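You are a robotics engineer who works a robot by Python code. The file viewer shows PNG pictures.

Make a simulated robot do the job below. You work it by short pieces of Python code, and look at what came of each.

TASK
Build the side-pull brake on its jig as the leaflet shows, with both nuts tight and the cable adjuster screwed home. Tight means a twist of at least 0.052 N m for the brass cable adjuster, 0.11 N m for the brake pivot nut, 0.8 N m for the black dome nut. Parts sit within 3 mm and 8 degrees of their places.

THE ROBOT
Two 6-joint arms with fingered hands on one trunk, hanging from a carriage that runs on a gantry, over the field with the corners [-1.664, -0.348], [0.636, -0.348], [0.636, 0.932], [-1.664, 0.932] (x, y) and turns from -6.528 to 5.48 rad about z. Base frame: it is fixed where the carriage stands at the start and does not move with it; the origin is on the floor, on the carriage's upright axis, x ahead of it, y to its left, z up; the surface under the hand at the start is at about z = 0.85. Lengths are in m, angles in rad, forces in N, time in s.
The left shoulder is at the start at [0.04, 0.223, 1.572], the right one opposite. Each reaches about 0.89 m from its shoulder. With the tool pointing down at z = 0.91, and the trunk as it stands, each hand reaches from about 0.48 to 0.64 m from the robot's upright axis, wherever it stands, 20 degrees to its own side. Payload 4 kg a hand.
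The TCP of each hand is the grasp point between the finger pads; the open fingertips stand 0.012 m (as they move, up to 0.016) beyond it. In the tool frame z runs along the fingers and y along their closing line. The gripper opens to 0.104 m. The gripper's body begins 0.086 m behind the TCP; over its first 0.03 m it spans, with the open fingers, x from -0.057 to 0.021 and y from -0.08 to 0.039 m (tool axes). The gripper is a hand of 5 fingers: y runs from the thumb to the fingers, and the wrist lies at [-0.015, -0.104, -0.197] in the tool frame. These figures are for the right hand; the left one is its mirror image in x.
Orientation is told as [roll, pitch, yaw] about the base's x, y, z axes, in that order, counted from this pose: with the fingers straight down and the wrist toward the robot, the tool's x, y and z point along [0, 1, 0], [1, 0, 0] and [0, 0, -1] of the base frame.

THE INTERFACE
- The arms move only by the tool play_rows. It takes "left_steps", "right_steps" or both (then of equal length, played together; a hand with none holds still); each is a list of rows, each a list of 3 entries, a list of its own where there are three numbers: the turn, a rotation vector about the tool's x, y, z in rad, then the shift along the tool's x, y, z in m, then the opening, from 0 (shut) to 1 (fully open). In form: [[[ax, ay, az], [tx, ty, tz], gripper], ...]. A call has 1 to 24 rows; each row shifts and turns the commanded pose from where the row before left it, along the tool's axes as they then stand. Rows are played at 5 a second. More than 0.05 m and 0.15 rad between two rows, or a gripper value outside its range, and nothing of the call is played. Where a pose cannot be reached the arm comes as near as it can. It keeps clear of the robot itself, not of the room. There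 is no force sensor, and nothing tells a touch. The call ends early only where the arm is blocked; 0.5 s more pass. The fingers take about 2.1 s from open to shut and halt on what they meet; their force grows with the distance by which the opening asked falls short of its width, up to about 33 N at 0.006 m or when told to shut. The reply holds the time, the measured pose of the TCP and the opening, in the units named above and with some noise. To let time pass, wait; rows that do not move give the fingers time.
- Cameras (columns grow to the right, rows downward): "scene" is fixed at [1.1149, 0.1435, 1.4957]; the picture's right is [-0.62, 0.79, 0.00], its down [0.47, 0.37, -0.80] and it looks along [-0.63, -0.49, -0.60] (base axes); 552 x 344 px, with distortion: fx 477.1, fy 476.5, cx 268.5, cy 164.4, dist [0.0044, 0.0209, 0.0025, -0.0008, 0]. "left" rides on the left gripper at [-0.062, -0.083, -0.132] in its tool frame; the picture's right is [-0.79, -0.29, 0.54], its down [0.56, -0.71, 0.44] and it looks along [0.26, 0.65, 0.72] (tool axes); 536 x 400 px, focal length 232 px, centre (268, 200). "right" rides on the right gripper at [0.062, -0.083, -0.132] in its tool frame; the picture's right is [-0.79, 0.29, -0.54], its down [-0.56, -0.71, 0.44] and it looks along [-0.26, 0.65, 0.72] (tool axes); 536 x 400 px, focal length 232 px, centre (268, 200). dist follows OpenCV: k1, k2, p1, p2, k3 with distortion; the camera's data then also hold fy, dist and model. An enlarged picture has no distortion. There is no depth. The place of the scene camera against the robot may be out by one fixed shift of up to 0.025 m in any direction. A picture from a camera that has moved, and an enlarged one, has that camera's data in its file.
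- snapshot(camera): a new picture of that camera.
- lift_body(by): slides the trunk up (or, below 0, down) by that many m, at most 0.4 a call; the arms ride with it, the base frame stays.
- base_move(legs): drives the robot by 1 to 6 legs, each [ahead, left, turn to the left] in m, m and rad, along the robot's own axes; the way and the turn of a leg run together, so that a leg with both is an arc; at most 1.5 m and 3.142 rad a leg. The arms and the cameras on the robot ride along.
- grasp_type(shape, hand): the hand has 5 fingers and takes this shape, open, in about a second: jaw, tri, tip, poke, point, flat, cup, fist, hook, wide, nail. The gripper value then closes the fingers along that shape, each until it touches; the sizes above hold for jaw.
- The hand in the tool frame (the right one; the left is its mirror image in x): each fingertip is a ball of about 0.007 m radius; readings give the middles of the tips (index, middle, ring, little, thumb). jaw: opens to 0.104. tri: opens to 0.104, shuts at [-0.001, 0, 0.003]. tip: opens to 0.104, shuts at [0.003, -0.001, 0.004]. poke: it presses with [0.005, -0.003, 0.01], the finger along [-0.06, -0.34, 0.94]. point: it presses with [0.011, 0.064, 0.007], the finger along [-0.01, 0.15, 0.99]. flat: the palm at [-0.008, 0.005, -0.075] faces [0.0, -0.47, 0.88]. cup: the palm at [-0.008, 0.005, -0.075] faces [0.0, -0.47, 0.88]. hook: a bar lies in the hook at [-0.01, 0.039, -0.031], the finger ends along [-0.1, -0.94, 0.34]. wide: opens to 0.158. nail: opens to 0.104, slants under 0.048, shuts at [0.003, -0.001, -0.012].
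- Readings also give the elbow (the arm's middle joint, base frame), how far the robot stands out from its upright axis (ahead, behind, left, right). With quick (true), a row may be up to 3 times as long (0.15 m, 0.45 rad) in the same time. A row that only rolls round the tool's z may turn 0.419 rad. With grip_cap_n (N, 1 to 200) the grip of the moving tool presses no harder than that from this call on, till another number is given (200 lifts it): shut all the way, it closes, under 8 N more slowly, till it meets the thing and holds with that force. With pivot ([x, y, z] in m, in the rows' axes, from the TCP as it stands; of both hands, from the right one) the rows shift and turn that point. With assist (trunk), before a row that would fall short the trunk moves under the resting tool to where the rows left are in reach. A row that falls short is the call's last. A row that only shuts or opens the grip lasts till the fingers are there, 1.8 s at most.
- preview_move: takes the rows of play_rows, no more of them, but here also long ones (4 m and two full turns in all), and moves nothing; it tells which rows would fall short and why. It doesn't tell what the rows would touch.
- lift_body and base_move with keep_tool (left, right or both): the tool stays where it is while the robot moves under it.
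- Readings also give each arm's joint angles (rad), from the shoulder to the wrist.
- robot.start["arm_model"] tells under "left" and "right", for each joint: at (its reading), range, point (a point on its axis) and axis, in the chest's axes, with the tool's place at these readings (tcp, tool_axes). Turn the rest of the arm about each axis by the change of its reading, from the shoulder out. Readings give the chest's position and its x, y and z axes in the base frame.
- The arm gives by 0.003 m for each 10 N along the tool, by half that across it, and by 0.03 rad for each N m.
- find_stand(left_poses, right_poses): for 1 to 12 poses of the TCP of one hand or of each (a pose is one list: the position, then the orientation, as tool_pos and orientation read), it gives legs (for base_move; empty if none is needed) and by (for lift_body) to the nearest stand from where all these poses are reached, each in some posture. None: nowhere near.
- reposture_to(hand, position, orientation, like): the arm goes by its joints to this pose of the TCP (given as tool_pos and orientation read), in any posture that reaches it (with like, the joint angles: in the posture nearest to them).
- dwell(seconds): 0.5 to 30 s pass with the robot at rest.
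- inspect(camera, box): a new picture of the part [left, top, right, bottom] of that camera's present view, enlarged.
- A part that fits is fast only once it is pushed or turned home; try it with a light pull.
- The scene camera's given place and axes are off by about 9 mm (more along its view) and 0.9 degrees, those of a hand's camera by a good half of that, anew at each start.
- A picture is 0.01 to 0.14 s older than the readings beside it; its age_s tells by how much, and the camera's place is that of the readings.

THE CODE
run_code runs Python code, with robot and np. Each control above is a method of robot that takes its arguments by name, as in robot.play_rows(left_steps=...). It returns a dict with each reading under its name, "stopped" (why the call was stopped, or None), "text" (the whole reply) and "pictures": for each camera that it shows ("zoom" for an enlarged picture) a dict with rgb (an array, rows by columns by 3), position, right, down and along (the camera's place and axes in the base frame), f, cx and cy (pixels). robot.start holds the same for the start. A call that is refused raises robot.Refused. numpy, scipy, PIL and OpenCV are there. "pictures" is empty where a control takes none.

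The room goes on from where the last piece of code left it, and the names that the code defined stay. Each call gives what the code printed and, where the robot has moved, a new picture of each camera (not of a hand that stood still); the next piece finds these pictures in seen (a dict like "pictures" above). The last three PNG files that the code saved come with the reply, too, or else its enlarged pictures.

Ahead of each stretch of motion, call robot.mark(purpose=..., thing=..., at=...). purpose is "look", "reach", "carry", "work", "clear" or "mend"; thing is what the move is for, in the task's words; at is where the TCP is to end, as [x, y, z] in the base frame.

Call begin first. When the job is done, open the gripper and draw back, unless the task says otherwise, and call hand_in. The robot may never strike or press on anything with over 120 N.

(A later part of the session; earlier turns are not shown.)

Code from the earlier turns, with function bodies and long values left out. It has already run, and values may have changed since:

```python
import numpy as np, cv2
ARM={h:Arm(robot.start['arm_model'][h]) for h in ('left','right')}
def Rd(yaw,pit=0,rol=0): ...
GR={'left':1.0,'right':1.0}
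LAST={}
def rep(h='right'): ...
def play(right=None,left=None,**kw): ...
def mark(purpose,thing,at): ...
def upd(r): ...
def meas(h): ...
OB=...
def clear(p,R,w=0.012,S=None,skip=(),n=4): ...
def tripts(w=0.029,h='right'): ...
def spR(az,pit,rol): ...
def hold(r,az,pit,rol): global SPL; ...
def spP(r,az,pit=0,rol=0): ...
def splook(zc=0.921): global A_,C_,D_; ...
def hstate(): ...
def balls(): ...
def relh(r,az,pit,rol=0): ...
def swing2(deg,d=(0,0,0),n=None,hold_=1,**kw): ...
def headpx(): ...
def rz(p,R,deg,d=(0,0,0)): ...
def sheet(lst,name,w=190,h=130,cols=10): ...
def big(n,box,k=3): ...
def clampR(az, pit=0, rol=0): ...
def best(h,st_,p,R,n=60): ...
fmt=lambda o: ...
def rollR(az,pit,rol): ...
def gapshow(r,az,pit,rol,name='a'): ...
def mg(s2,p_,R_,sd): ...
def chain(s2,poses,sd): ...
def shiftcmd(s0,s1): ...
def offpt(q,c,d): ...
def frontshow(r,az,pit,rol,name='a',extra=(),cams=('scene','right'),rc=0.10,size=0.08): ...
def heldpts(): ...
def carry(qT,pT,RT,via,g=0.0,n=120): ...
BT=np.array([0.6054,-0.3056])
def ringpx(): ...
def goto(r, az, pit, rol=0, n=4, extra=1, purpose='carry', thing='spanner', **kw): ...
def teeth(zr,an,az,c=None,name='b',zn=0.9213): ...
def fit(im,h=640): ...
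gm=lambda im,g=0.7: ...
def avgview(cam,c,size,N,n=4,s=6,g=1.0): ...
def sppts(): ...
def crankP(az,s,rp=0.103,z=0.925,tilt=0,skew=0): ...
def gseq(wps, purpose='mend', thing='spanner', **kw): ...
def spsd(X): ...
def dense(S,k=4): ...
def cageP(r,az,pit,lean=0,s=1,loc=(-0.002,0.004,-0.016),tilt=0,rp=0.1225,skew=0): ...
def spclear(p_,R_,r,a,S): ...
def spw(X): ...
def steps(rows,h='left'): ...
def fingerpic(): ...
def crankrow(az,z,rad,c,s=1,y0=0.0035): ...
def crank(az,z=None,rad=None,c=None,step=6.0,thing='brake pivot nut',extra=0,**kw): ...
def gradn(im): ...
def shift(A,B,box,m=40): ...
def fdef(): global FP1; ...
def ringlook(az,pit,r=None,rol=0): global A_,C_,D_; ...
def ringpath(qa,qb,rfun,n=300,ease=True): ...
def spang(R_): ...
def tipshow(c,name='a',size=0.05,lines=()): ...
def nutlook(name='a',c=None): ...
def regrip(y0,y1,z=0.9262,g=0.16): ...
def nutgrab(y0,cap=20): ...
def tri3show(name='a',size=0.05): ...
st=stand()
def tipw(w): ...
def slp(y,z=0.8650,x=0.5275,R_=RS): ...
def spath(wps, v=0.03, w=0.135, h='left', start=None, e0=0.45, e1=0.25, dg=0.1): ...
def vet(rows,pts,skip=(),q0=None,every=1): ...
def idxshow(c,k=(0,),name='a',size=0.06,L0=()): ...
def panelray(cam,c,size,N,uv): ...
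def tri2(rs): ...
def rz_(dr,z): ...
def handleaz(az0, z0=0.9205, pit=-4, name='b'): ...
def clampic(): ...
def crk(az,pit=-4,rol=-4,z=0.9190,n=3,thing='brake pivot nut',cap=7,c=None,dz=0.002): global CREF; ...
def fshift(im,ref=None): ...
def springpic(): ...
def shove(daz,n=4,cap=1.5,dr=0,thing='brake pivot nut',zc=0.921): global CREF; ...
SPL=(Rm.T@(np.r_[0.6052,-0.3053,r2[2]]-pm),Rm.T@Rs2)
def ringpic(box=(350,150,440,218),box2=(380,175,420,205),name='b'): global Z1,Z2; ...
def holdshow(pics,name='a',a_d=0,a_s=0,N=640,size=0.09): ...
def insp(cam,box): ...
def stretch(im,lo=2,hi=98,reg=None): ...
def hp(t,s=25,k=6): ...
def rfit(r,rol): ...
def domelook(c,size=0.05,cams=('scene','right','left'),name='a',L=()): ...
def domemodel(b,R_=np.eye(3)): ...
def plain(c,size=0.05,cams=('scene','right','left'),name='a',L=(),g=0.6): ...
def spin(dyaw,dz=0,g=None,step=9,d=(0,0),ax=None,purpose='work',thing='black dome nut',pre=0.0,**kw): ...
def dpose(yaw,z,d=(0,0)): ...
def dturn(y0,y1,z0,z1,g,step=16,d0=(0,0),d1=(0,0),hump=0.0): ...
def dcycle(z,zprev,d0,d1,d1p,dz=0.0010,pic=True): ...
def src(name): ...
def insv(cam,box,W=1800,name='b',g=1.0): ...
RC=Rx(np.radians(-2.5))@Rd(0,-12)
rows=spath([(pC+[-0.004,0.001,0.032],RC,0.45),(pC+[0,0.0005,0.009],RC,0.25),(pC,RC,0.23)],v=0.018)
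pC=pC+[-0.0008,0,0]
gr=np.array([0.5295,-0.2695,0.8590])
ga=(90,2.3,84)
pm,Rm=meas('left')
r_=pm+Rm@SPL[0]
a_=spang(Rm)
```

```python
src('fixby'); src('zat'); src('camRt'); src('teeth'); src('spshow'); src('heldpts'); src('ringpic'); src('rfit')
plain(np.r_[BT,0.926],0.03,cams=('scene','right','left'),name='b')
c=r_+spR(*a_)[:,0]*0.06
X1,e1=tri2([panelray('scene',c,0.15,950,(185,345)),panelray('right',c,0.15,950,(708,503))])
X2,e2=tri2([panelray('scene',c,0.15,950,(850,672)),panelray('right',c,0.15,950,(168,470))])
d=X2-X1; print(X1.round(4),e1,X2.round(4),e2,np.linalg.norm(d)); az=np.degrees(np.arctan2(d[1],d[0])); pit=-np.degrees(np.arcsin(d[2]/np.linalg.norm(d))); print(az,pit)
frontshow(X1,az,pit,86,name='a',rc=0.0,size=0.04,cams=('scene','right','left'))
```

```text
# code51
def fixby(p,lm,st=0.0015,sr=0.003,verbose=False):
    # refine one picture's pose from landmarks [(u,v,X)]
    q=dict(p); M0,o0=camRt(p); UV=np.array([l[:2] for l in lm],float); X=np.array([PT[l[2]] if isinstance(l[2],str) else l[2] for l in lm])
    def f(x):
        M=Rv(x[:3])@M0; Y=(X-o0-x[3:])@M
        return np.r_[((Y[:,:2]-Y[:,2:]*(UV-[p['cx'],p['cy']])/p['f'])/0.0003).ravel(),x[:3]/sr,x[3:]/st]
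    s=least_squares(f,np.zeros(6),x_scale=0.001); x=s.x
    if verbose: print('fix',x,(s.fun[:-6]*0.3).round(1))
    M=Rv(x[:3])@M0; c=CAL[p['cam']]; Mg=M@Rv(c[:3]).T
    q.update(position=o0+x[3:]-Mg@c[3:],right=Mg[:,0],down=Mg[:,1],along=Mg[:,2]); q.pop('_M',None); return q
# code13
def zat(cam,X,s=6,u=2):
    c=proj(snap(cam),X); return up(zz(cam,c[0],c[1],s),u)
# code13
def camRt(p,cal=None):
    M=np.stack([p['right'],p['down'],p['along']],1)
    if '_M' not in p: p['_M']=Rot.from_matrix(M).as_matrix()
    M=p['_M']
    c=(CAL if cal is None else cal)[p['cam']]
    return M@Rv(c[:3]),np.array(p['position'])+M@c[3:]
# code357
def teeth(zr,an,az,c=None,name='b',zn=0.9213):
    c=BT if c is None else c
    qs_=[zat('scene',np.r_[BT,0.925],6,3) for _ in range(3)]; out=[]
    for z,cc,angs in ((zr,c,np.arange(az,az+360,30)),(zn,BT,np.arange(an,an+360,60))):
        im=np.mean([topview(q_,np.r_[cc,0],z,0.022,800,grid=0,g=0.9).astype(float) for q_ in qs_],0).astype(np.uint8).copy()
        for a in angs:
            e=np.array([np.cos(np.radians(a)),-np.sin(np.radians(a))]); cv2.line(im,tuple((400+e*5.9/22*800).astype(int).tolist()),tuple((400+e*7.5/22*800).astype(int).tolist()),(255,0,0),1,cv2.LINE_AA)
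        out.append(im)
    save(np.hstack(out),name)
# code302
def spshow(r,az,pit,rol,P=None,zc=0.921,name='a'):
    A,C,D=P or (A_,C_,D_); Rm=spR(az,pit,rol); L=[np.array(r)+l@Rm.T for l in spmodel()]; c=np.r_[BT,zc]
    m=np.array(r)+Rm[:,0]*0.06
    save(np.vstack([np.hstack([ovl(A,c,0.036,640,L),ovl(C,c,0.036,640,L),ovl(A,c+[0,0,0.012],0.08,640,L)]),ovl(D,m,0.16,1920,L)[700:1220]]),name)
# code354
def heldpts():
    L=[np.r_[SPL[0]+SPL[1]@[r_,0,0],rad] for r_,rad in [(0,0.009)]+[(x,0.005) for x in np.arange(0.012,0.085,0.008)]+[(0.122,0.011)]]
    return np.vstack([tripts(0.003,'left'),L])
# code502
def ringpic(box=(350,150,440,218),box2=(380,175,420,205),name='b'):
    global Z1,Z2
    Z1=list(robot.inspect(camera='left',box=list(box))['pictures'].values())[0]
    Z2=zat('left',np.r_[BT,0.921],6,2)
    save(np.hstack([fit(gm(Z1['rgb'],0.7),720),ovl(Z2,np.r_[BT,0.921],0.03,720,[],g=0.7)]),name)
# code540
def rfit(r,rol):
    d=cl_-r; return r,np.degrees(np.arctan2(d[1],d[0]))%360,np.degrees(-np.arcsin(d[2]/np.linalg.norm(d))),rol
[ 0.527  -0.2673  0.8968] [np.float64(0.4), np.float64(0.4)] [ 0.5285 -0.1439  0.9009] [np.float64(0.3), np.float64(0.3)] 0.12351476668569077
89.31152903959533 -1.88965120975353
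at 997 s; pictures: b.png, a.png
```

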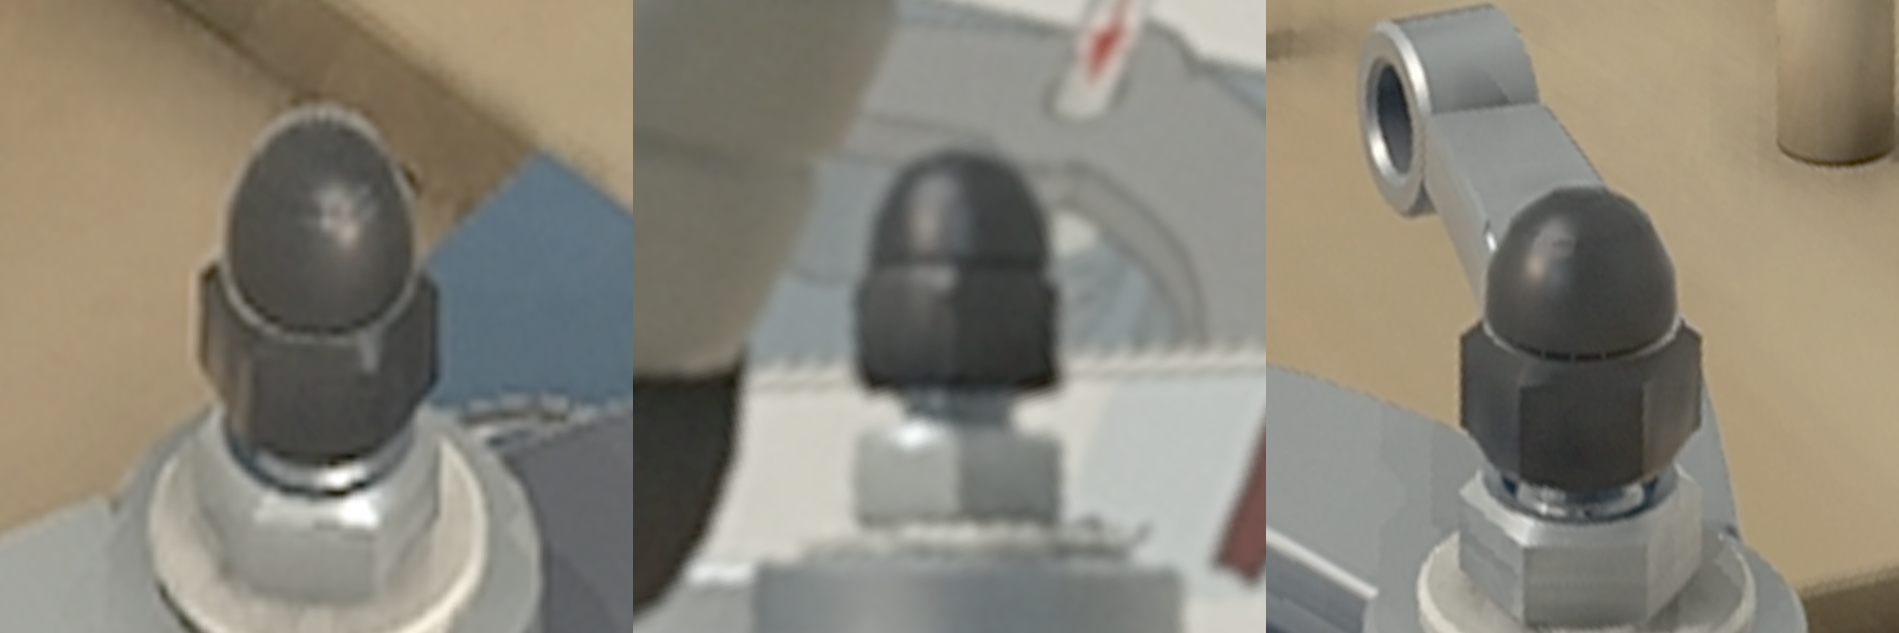

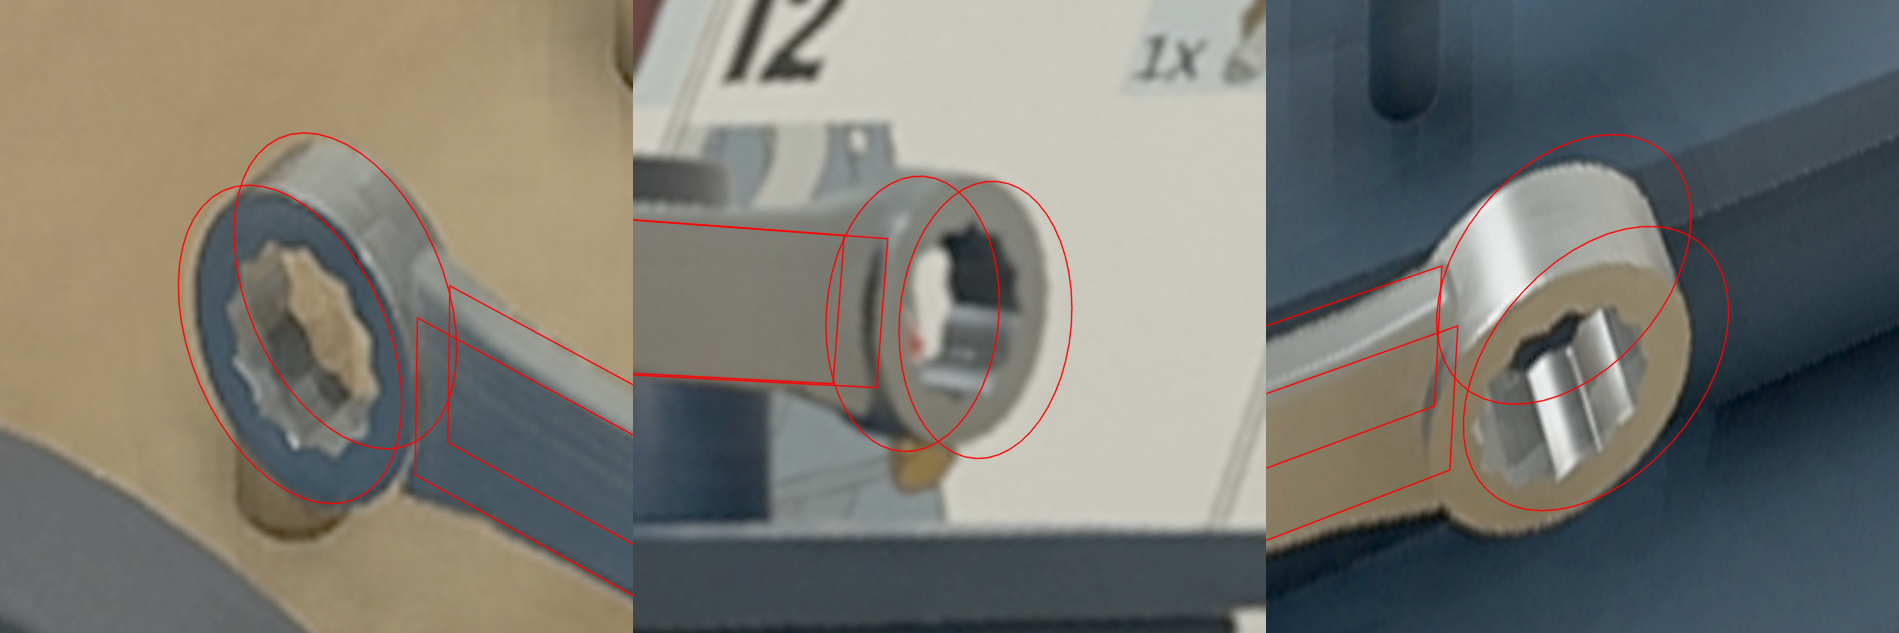

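```python
hold(np.array([0.5273,-0.2662,0.8968]),89.3,-1.9,-96); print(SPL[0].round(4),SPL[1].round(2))
q_=[0,0,1.3,-0.7,-0.9,-2.1]
for rol in (-2,-8):
  for az in (252,247,240,230,217,200,187,175,165,155,145):
    p_,R_=spP(np.r_[BT,0.9258],az,0,rol); m_,q2=mg(st,p_,R_,q_); p2,R2=spP(np.r_[BT,0.942],az,0,rol); m2,_=mg(st,p2,R2,q2)
    print(rol,az,p_.round(3),round(m_,2),round(m2,2),q2.round(2),clear(p_,R_,S=tripts(0.003,'left'),skip=('spanner','dome','nut'),n=2))
src('domemodel'); src('domelook')
```

```text
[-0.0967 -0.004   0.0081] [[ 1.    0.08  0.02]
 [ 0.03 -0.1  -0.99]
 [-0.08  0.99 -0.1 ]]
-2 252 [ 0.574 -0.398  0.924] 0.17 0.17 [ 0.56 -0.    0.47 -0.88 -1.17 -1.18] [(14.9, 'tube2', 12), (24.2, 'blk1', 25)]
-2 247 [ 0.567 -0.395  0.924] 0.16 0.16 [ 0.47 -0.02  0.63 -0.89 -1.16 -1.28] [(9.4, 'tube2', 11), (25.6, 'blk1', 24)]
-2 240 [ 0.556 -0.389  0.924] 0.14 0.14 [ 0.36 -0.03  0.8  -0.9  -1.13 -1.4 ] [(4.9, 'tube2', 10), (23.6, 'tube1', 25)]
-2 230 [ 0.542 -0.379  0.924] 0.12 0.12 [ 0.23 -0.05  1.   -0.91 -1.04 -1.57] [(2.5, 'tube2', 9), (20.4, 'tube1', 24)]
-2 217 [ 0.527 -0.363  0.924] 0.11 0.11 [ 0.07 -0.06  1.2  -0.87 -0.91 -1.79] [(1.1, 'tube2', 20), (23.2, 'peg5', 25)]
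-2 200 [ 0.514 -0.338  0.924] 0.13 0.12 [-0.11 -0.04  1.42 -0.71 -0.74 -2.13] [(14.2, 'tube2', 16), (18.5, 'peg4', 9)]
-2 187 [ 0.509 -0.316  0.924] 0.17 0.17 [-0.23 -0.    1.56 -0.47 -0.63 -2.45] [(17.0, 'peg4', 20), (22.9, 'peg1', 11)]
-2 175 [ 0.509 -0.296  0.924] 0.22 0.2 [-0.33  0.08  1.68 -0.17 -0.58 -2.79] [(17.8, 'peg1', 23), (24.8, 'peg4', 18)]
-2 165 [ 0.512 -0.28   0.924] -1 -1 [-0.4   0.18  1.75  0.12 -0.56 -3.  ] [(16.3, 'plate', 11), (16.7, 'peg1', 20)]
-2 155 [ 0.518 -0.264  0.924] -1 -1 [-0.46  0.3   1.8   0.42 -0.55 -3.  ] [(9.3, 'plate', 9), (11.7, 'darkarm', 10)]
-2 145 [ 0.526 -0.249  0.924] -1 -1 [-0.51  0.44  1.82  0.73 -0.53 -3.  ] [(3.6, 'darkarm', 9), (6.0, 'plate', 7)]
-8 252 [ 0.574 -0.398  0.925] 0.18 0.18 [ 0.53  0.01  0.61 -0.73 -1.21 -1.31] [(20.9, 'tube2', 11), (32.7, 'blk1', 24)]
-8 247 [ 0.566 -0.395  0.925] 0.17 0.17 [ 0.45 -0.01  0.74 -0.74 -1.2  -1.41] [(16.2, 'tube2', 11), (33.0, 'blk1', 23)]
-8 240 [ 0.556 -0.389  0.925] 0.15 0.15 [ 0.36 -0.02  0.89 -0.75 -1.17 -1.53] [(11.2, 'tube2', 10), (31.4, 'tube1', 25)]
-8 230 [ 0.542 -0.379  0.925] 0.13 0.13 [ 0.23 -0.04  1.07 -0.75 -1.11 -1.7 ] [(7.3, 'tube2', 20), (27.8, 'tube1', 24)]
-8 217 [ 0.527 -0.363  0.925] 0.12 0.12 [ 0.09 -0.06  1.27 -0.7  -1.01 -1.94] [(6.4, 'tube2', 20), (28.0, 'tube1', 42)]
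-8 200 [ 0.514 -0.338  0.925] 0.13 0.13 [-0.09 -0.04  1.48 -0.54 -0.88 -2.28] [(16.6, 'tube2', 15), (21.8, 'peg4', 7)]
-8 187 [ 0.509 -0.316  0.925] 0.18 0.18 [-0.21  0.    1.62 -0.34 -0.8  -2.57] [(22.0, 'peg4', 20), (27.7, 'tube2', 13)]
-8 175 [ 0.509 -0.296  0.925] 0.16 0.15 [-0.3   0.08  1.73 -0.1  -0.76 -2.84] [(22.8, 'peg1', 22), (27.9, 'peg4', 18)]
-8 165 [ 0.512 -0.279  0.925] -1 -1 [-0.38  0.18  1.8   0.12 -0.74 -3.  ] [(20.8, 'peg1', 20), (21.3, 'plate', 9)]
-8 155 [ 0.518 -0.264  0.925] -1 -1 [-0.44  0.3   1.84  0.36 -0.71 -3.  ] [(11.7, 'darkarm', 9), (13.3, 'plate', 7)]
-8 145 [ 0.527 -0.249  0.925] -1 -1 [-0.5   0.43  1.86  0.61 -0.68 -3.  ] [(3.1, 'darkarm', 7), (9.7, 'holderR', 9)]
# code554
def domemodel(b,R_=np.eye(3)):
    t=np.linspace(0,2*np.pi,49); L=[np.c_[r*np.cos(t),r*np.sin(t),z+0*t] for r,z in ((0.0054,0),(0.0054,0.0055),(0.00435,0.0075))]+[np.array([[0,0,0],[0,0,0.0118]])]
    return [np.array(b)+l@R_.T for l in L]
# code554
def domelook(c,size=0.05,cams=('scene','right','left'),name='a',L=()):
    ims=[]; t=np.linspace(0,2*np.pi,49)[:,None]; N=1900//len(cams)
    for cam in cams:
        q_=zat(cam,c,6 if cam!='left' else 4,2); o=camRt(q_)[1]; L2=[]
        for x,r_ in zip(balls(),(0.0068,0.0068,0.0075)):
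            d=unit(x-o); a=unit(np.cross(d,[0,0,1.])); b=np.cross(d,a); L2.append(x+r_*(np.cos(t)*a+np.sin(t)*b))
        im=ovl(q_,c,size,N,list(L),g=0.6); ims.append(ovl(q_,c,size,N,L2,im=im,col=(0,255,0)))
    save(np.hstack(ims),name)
at 997 s; pictures: none, as the robot has not moved
```

```python
pT,RT=spP(np.r_[BT+[-0.002,-0.002],0.950],246,0,-6); mT,qT=mg(st,pT,RT,[0.45,0,0.7,-0.75,-1.2,-1.4]); print(pT,mT,qT.round(2))
res=[]
for v1,v2 in (([0.54,-0.2,1.01],[0.525,-0.325,1.055]),([0.56,-0.21,1.06],[0.545,-0.35,1.09]),([0.55,-0.2,1.02],[0.555,-0.36,1.05]),([0.55,-0.2,1.03],[0.565,-0.37,1.06]),([0.545,-0.2,1.0],[0.555,-0.36,1.03])):
    rows,Q=carry(qT,pT,RT,[np.array(v1),np.array(v2)],0.0,n=400)
    S=heldpts(); cl=[clear(r[0],r[1],S=S,skip=('spanner','dome','nut'),n=1)[0] for r in rows]
    rr=np.array([r[0]+r[1]@SPL[0] for r in rows]); dn=np.linalg.norm(rr-np.r_[BT,0.930],axis=1)
    print(v1,v2,len(rows),np.round(steps(rows),3),round(min(ARM['left'].margin(q) for q in Q),2),sorted([(c[0],c[1]) for c in cl])[:4],'ring-dome',dn.min().round(3),dn[-6:].round(3)); res.append(rows)
print(list(OB.keys()))
```

```text
[ 0.5629 -0.3958  0.9487] 0.1573570042294336 [ 0.42 -0.02  0.85 -0.77 -1.26 -1.45]
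[0.54, -0.2, 1.01] [0.525, -0.325, 1.055] 27 [0.018 0.137] 0.04 [(13.6, 'bolt'), (14.0, 'bolt'), (20.5, 'bolt'), (22.9, 'darkarm')] ring-dome 0.02 [0.063 0.052 0.041 0.031 0.022 0.02 ]
[0.56, -0.21, 1.06] [0.545, -0.35, 1.09] 28 [0.026 0.131] 0.04 [(13.6, 'bolt'), (15.0, 'bolt'), (19.6, 'bolt'), (26.0, 'bolt')] ring-dome 0.02 [0.052 0.044 0.036 0.029 0.023 0.02 ]
[0.55, -0.2, 1.02] [0.555, -0.36, 1.05] 27 [0.019 0.132] 0.04 [(13.6, 'bolt'), (13.7, 'bolt'), (17.6, 'bolt'), (22.7, 'darkarm')] ring-dome 0.02 [0.051 0.043 0.034 0.027 0.022 0.02 ]
[0.55, -0.2, 1.03] [0.565, -0.37, 1.06] 27 [0.021 0.135] 0.04 [(13.6, 'bolt'), (14.2, 'bolt'), (17.5, 'bolt'), (22.6, 'bolt')] ring-dome 0.02 [0.048 0.04  0.033 0.027 0.022 0.02 ]
[0.545, -0.2, 1.0] [0.555, -0.36, 1.03] 27 [0.016 0.134] 0.04 [(13.0, 'bolt'), (13.6, 'bolt'), (16.6, 'bolt'), (16.7, 'darkarm')] ring-dome 0.02 [0.052 0.043 0.034 0.026 0.021 0.02 ]
['pinA', 'pinB', 'pinC', 'pinD', 'postL', 'postR', 'boss', 'plate', 'base', 'rails', 'block', 'table', 'boards', 'adj', 'leaflet', 'silver', 'bolt', 'peg1', 'peg2', 'peg3', 'peg4', 'peg5', 'dome', 'stopR', 'stopL', 'holderR', 'darkarm', 'rivet', 'sp1', 'sp2', 'sp3', 'sp4', 'sp5', 'sp6', 'holderL', 'pad1', 'pad2', 'blk1', 'blk2', 'tube1', 'tube2', 'discpeg', 'spanner']
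at 997 s; pictures: none, as the robot has not moved
```

```python
rows=res[2]; mark('carry','spanner',pT)
play(left=rows[:-1],grip_cap_n=7)
print([LAST['left_fingertips'][i] for i in (0,1,4)])
r_,az,pit,rol=splook(zc=0.942)
```

```text
left t=1003.1 pos [ 0.5643 -0.3899  0.9599] rpy [  28.1   76.7 -167.9] w 0.0012 err mm [2.2 2.5 2.8] deg [ 0.1   0.19 -0.34] q [ 0.39 -0.02  0.94 -0.77 -1.27 -1.38] zc 1.474
[[-0.0049, 0.0045, 0.0039], [0.01, 0.0061, 0.0026], [-0.0005, -0.0084, 0.0024]]
pred [ 0.5982 -0.2993  0.9517] 250.2 -5.6 -5.6
at 1003 s; pictures: scene, left, a.png
```

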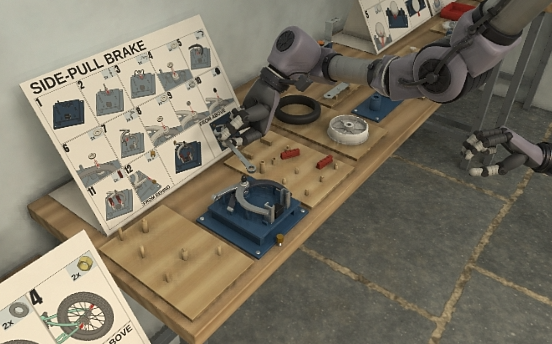

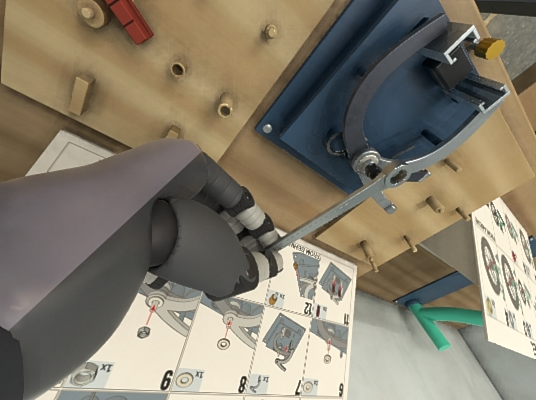

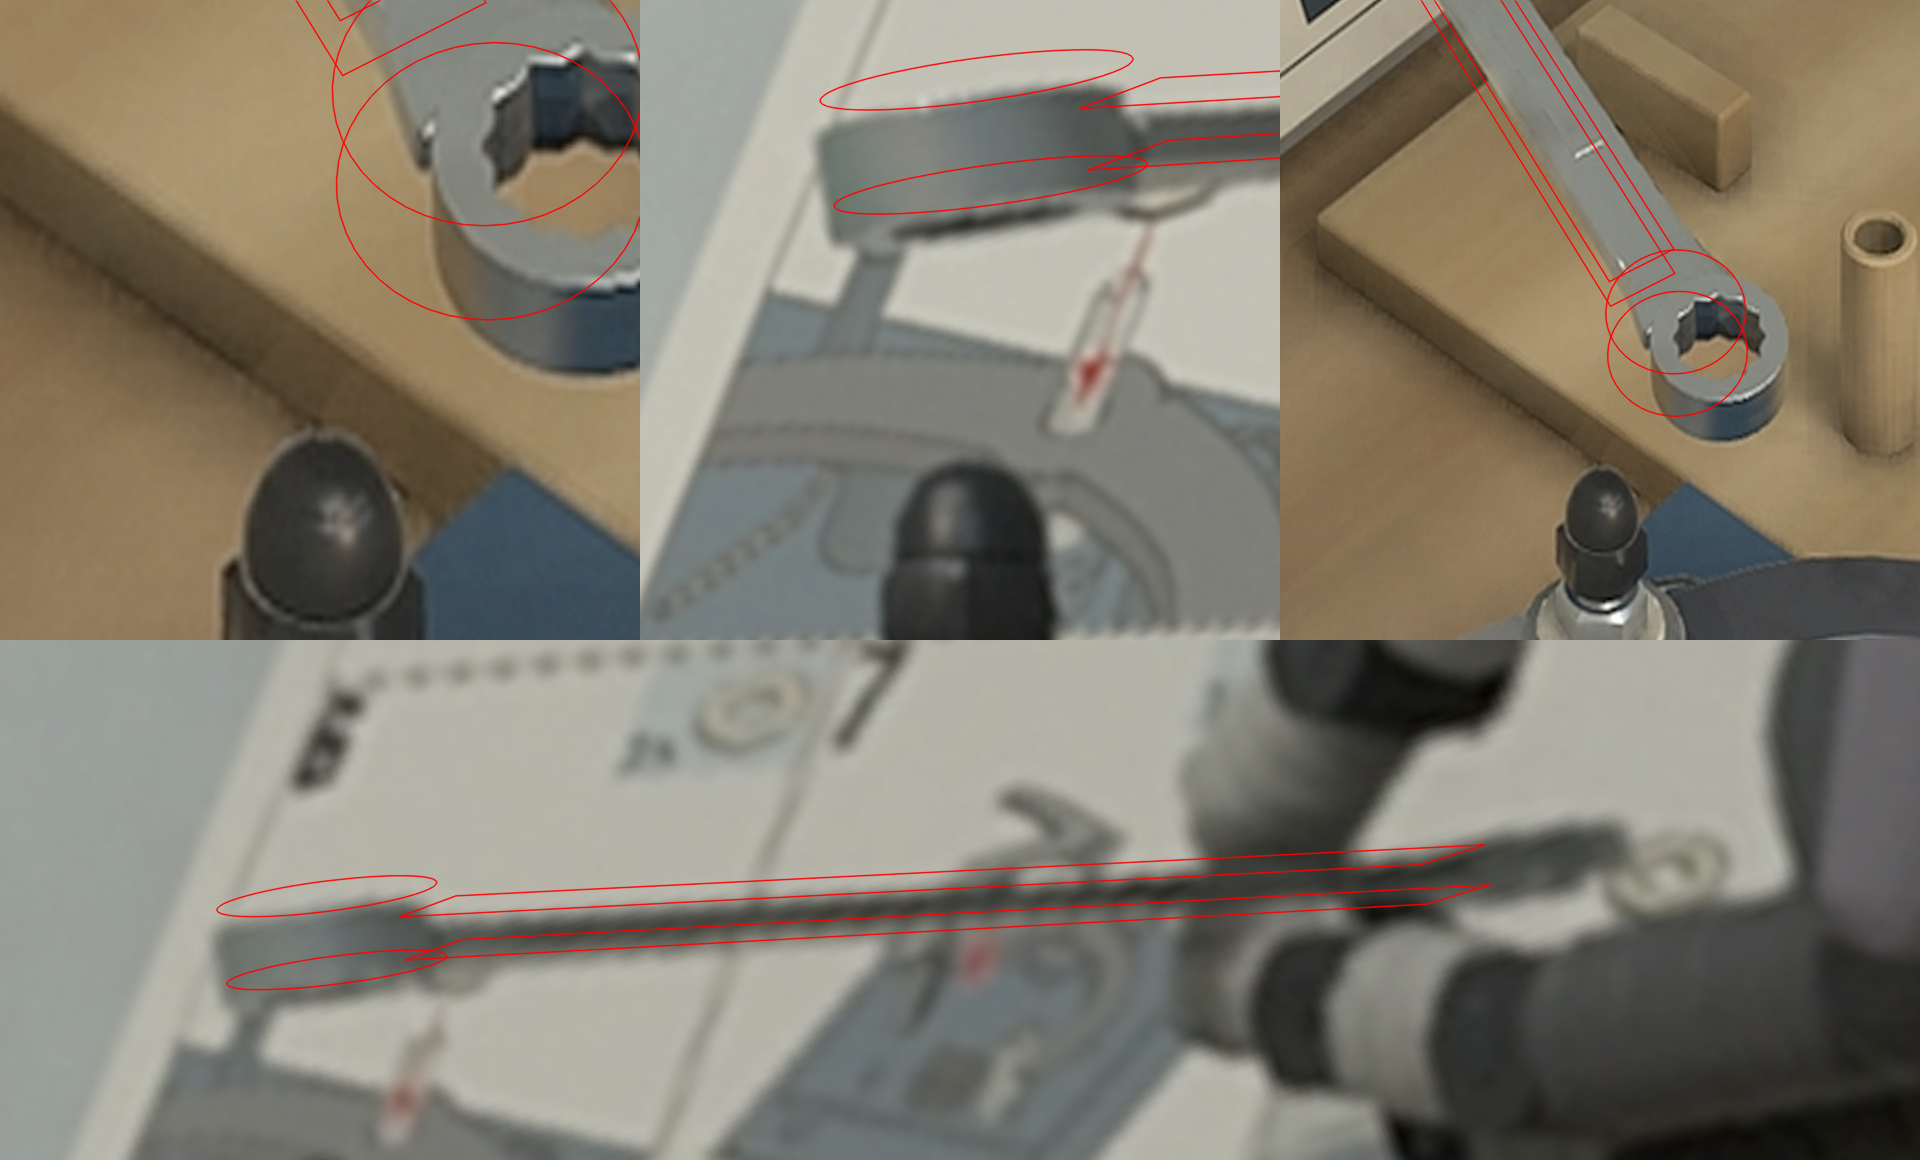

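```python
r1=np.array([0.5949,-0.2952,0.9501]); a1=(252.7,-6.4,-1)
frontshow(r1,*a1,name='a',rc=0.0,size=0.036,cams=('scene','right','left'))
frontshow(r1,*a1,name='b',rc=0.06,size=0.15,cams=('scene','right'))
```

```text
at 1003 s; pictures: a.png, b.png
```

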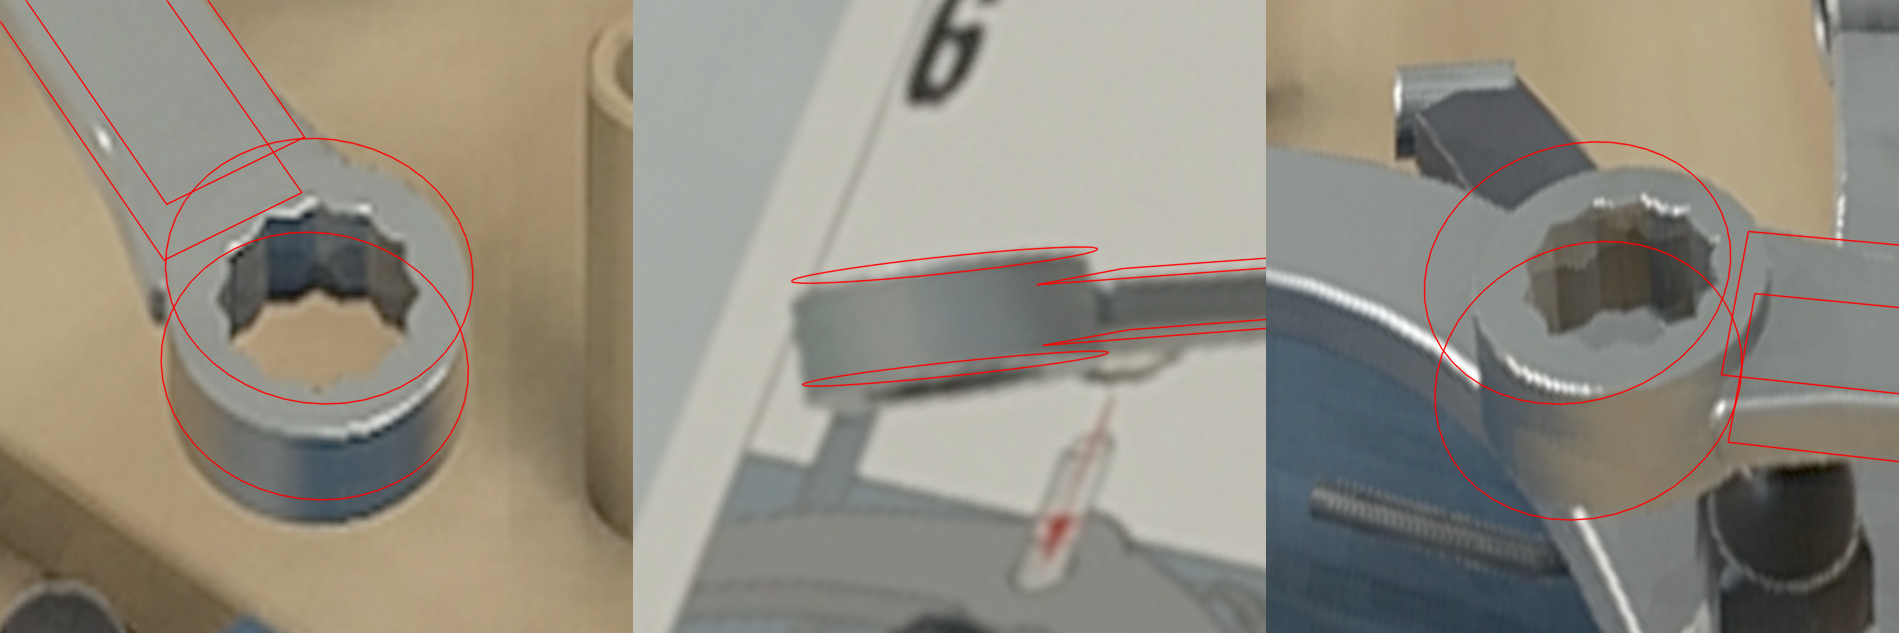

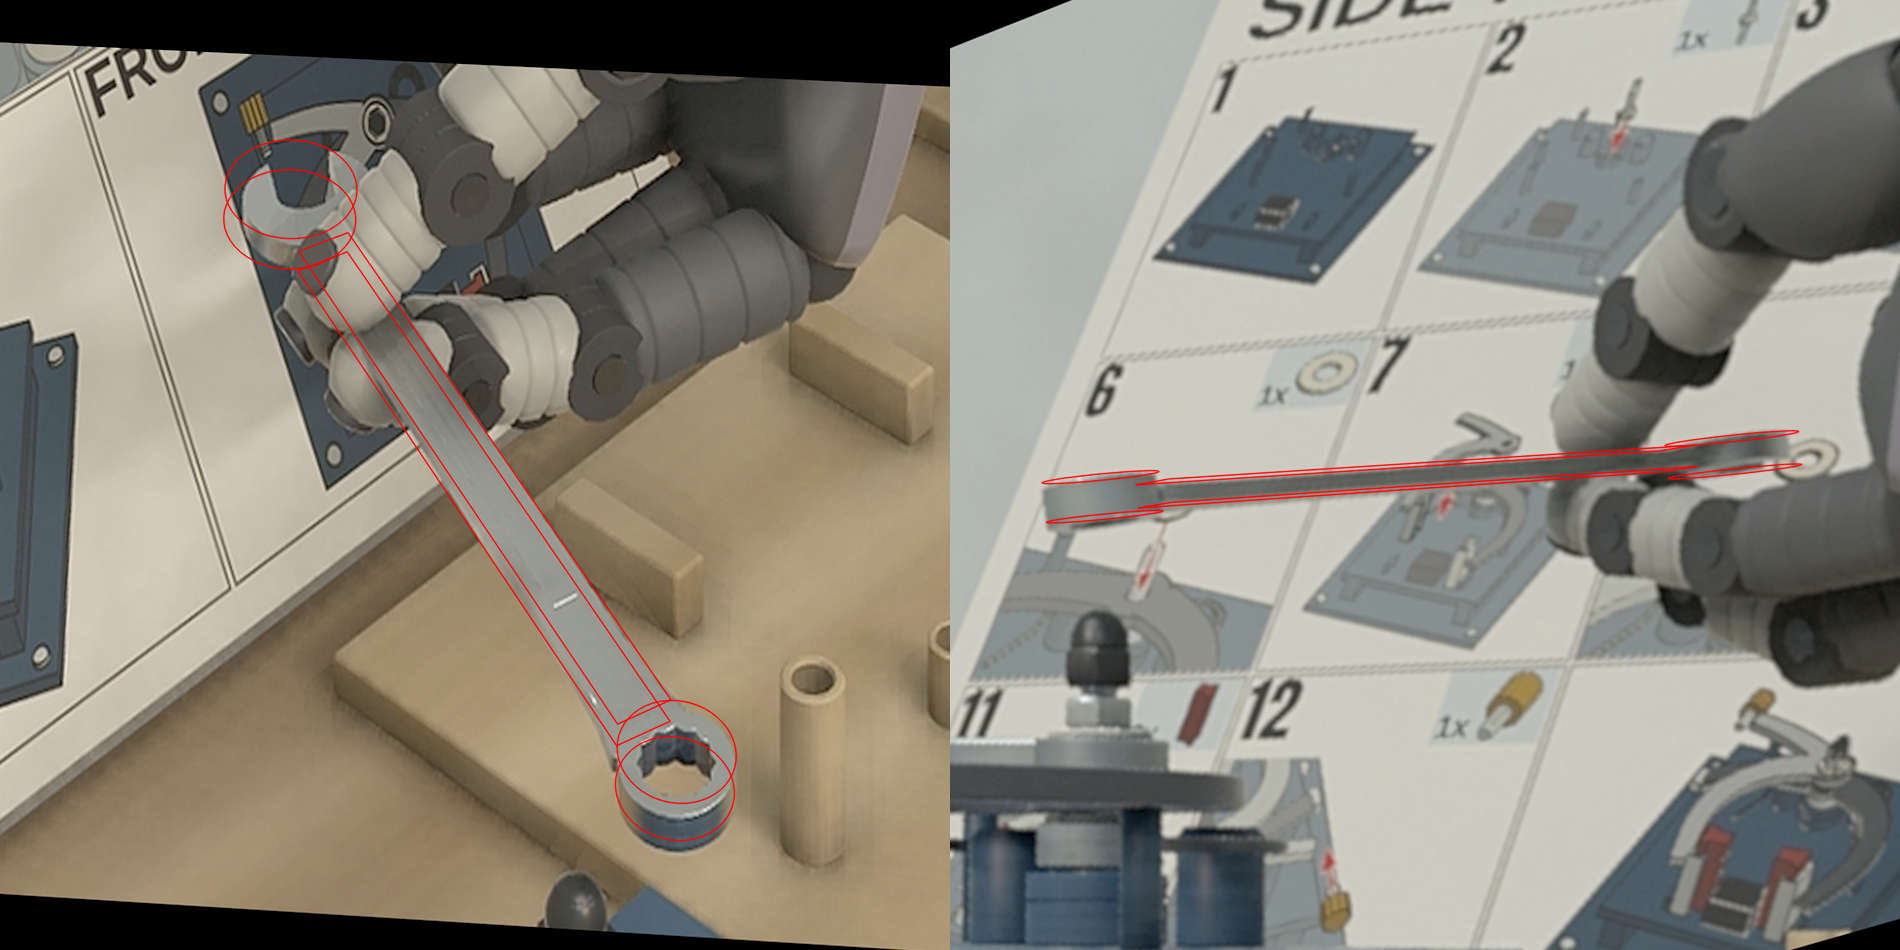

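```python
hold(np.array([0.5950,-0.2950,0.9492]),253.0,-6.9,-2)
BD=np.array([0.6052,-0.3057])
gseq([(np.r_[BD+[-0.003,0.003],0.9450],249.5,-2.5,-1.5,2),(np.r_[BD,0.9395],248,-0.5,-1,2),(np.r_[BD,0.9395],248,-0.5,-1,1)],purpose='carry',grip_cap_n=7)
r_,az,pit,rol=splook(zc=0.932)
```

```text
left t=1004.6 pos [ 0.5649 -0.3963  0.9395] rpy [ -0.4  79.4 159.5] w 0.0012 err mm [1.  3.8 3.7] deg [ 0.07  0.19 -0.06] q [ 0.44 -0.01  0.76 -0.8  -1.21 -1.42] zc 1.474
pred [ 0.6035 -0.3037  0.94  ] 248.3 -0.6 -0.9
at 1005 s; pictures: scene, left, a.png
```

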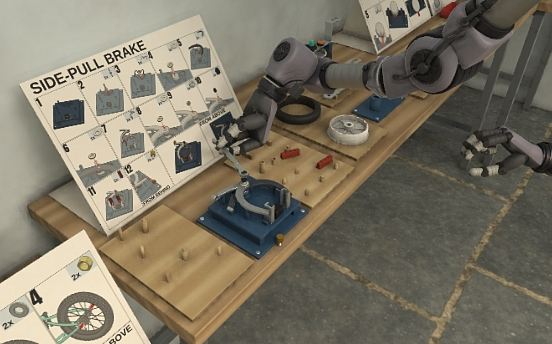

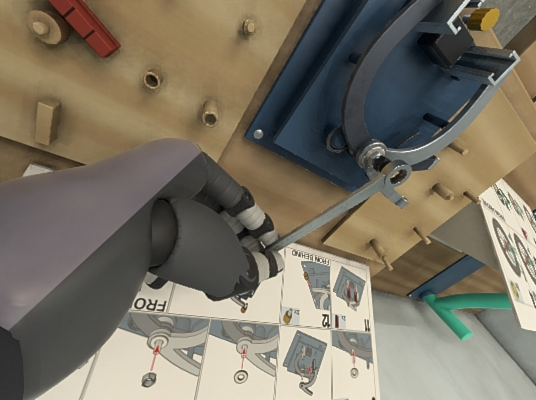

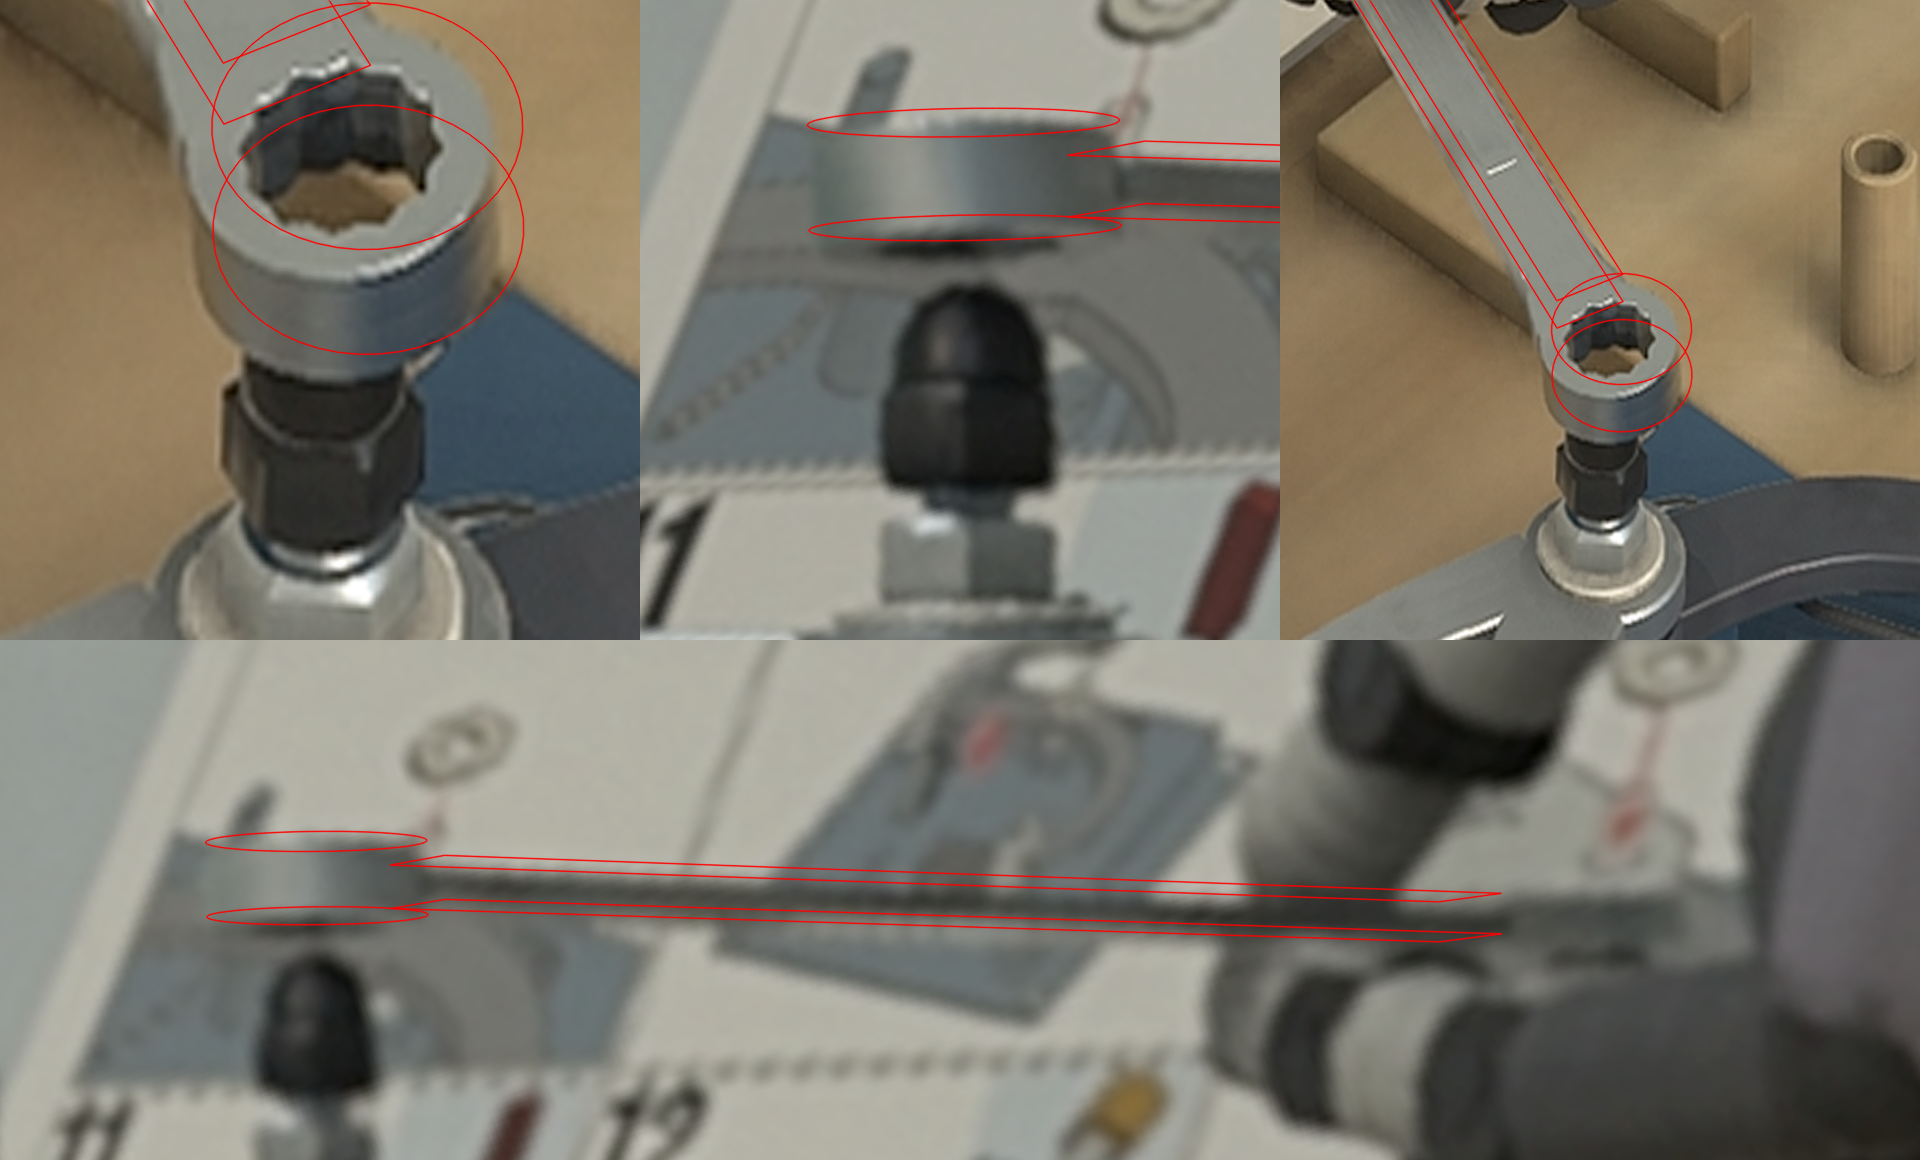

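```python
BD=BT+np.array([-0.66,0.75])*0.00017+np.array([-0.75,-0.66])*0.00045
rr_=BD+np.array([-0.00058,0.00096]); print(BD,rr_)
teeth(0.9424,11,248,c=rr_,name='b',zn=0.9283)
hold(np.r_[rr_,0.9393],248.3,-0.6,-1)
gseq([(np.r_[BD,0.9355],248.5,-0.3,-1,2),(np.r_[BD,0.9318],248.5,0,-1,2),(np.r_[BD,0.9318],248.5,0,-1,1)],purpose='carry',grip_cap_n=7)
r_,az,pit,rol=splook(zc=0.928)
```

```text
[ 0.605  -0.3058] [ 0.6044 -0.3048]
left t=1005.9 pos [ 0.5673 -0.3975  0.931 ] rpy [ -2.3  79.7 157.7] w 0.0012 err mm [2.5 3.7 3.8] deg [-0.28  0.02 -0.27] q [ 0.46 -0.01  0.7  -0.82 -1.18 -1.39] zc 1.474
pred [ 0.6069 -0.306   0.9314] 248.3 -0.3 -0.7
at 1006 s; pictures: scene, left, b.png, a.png
```

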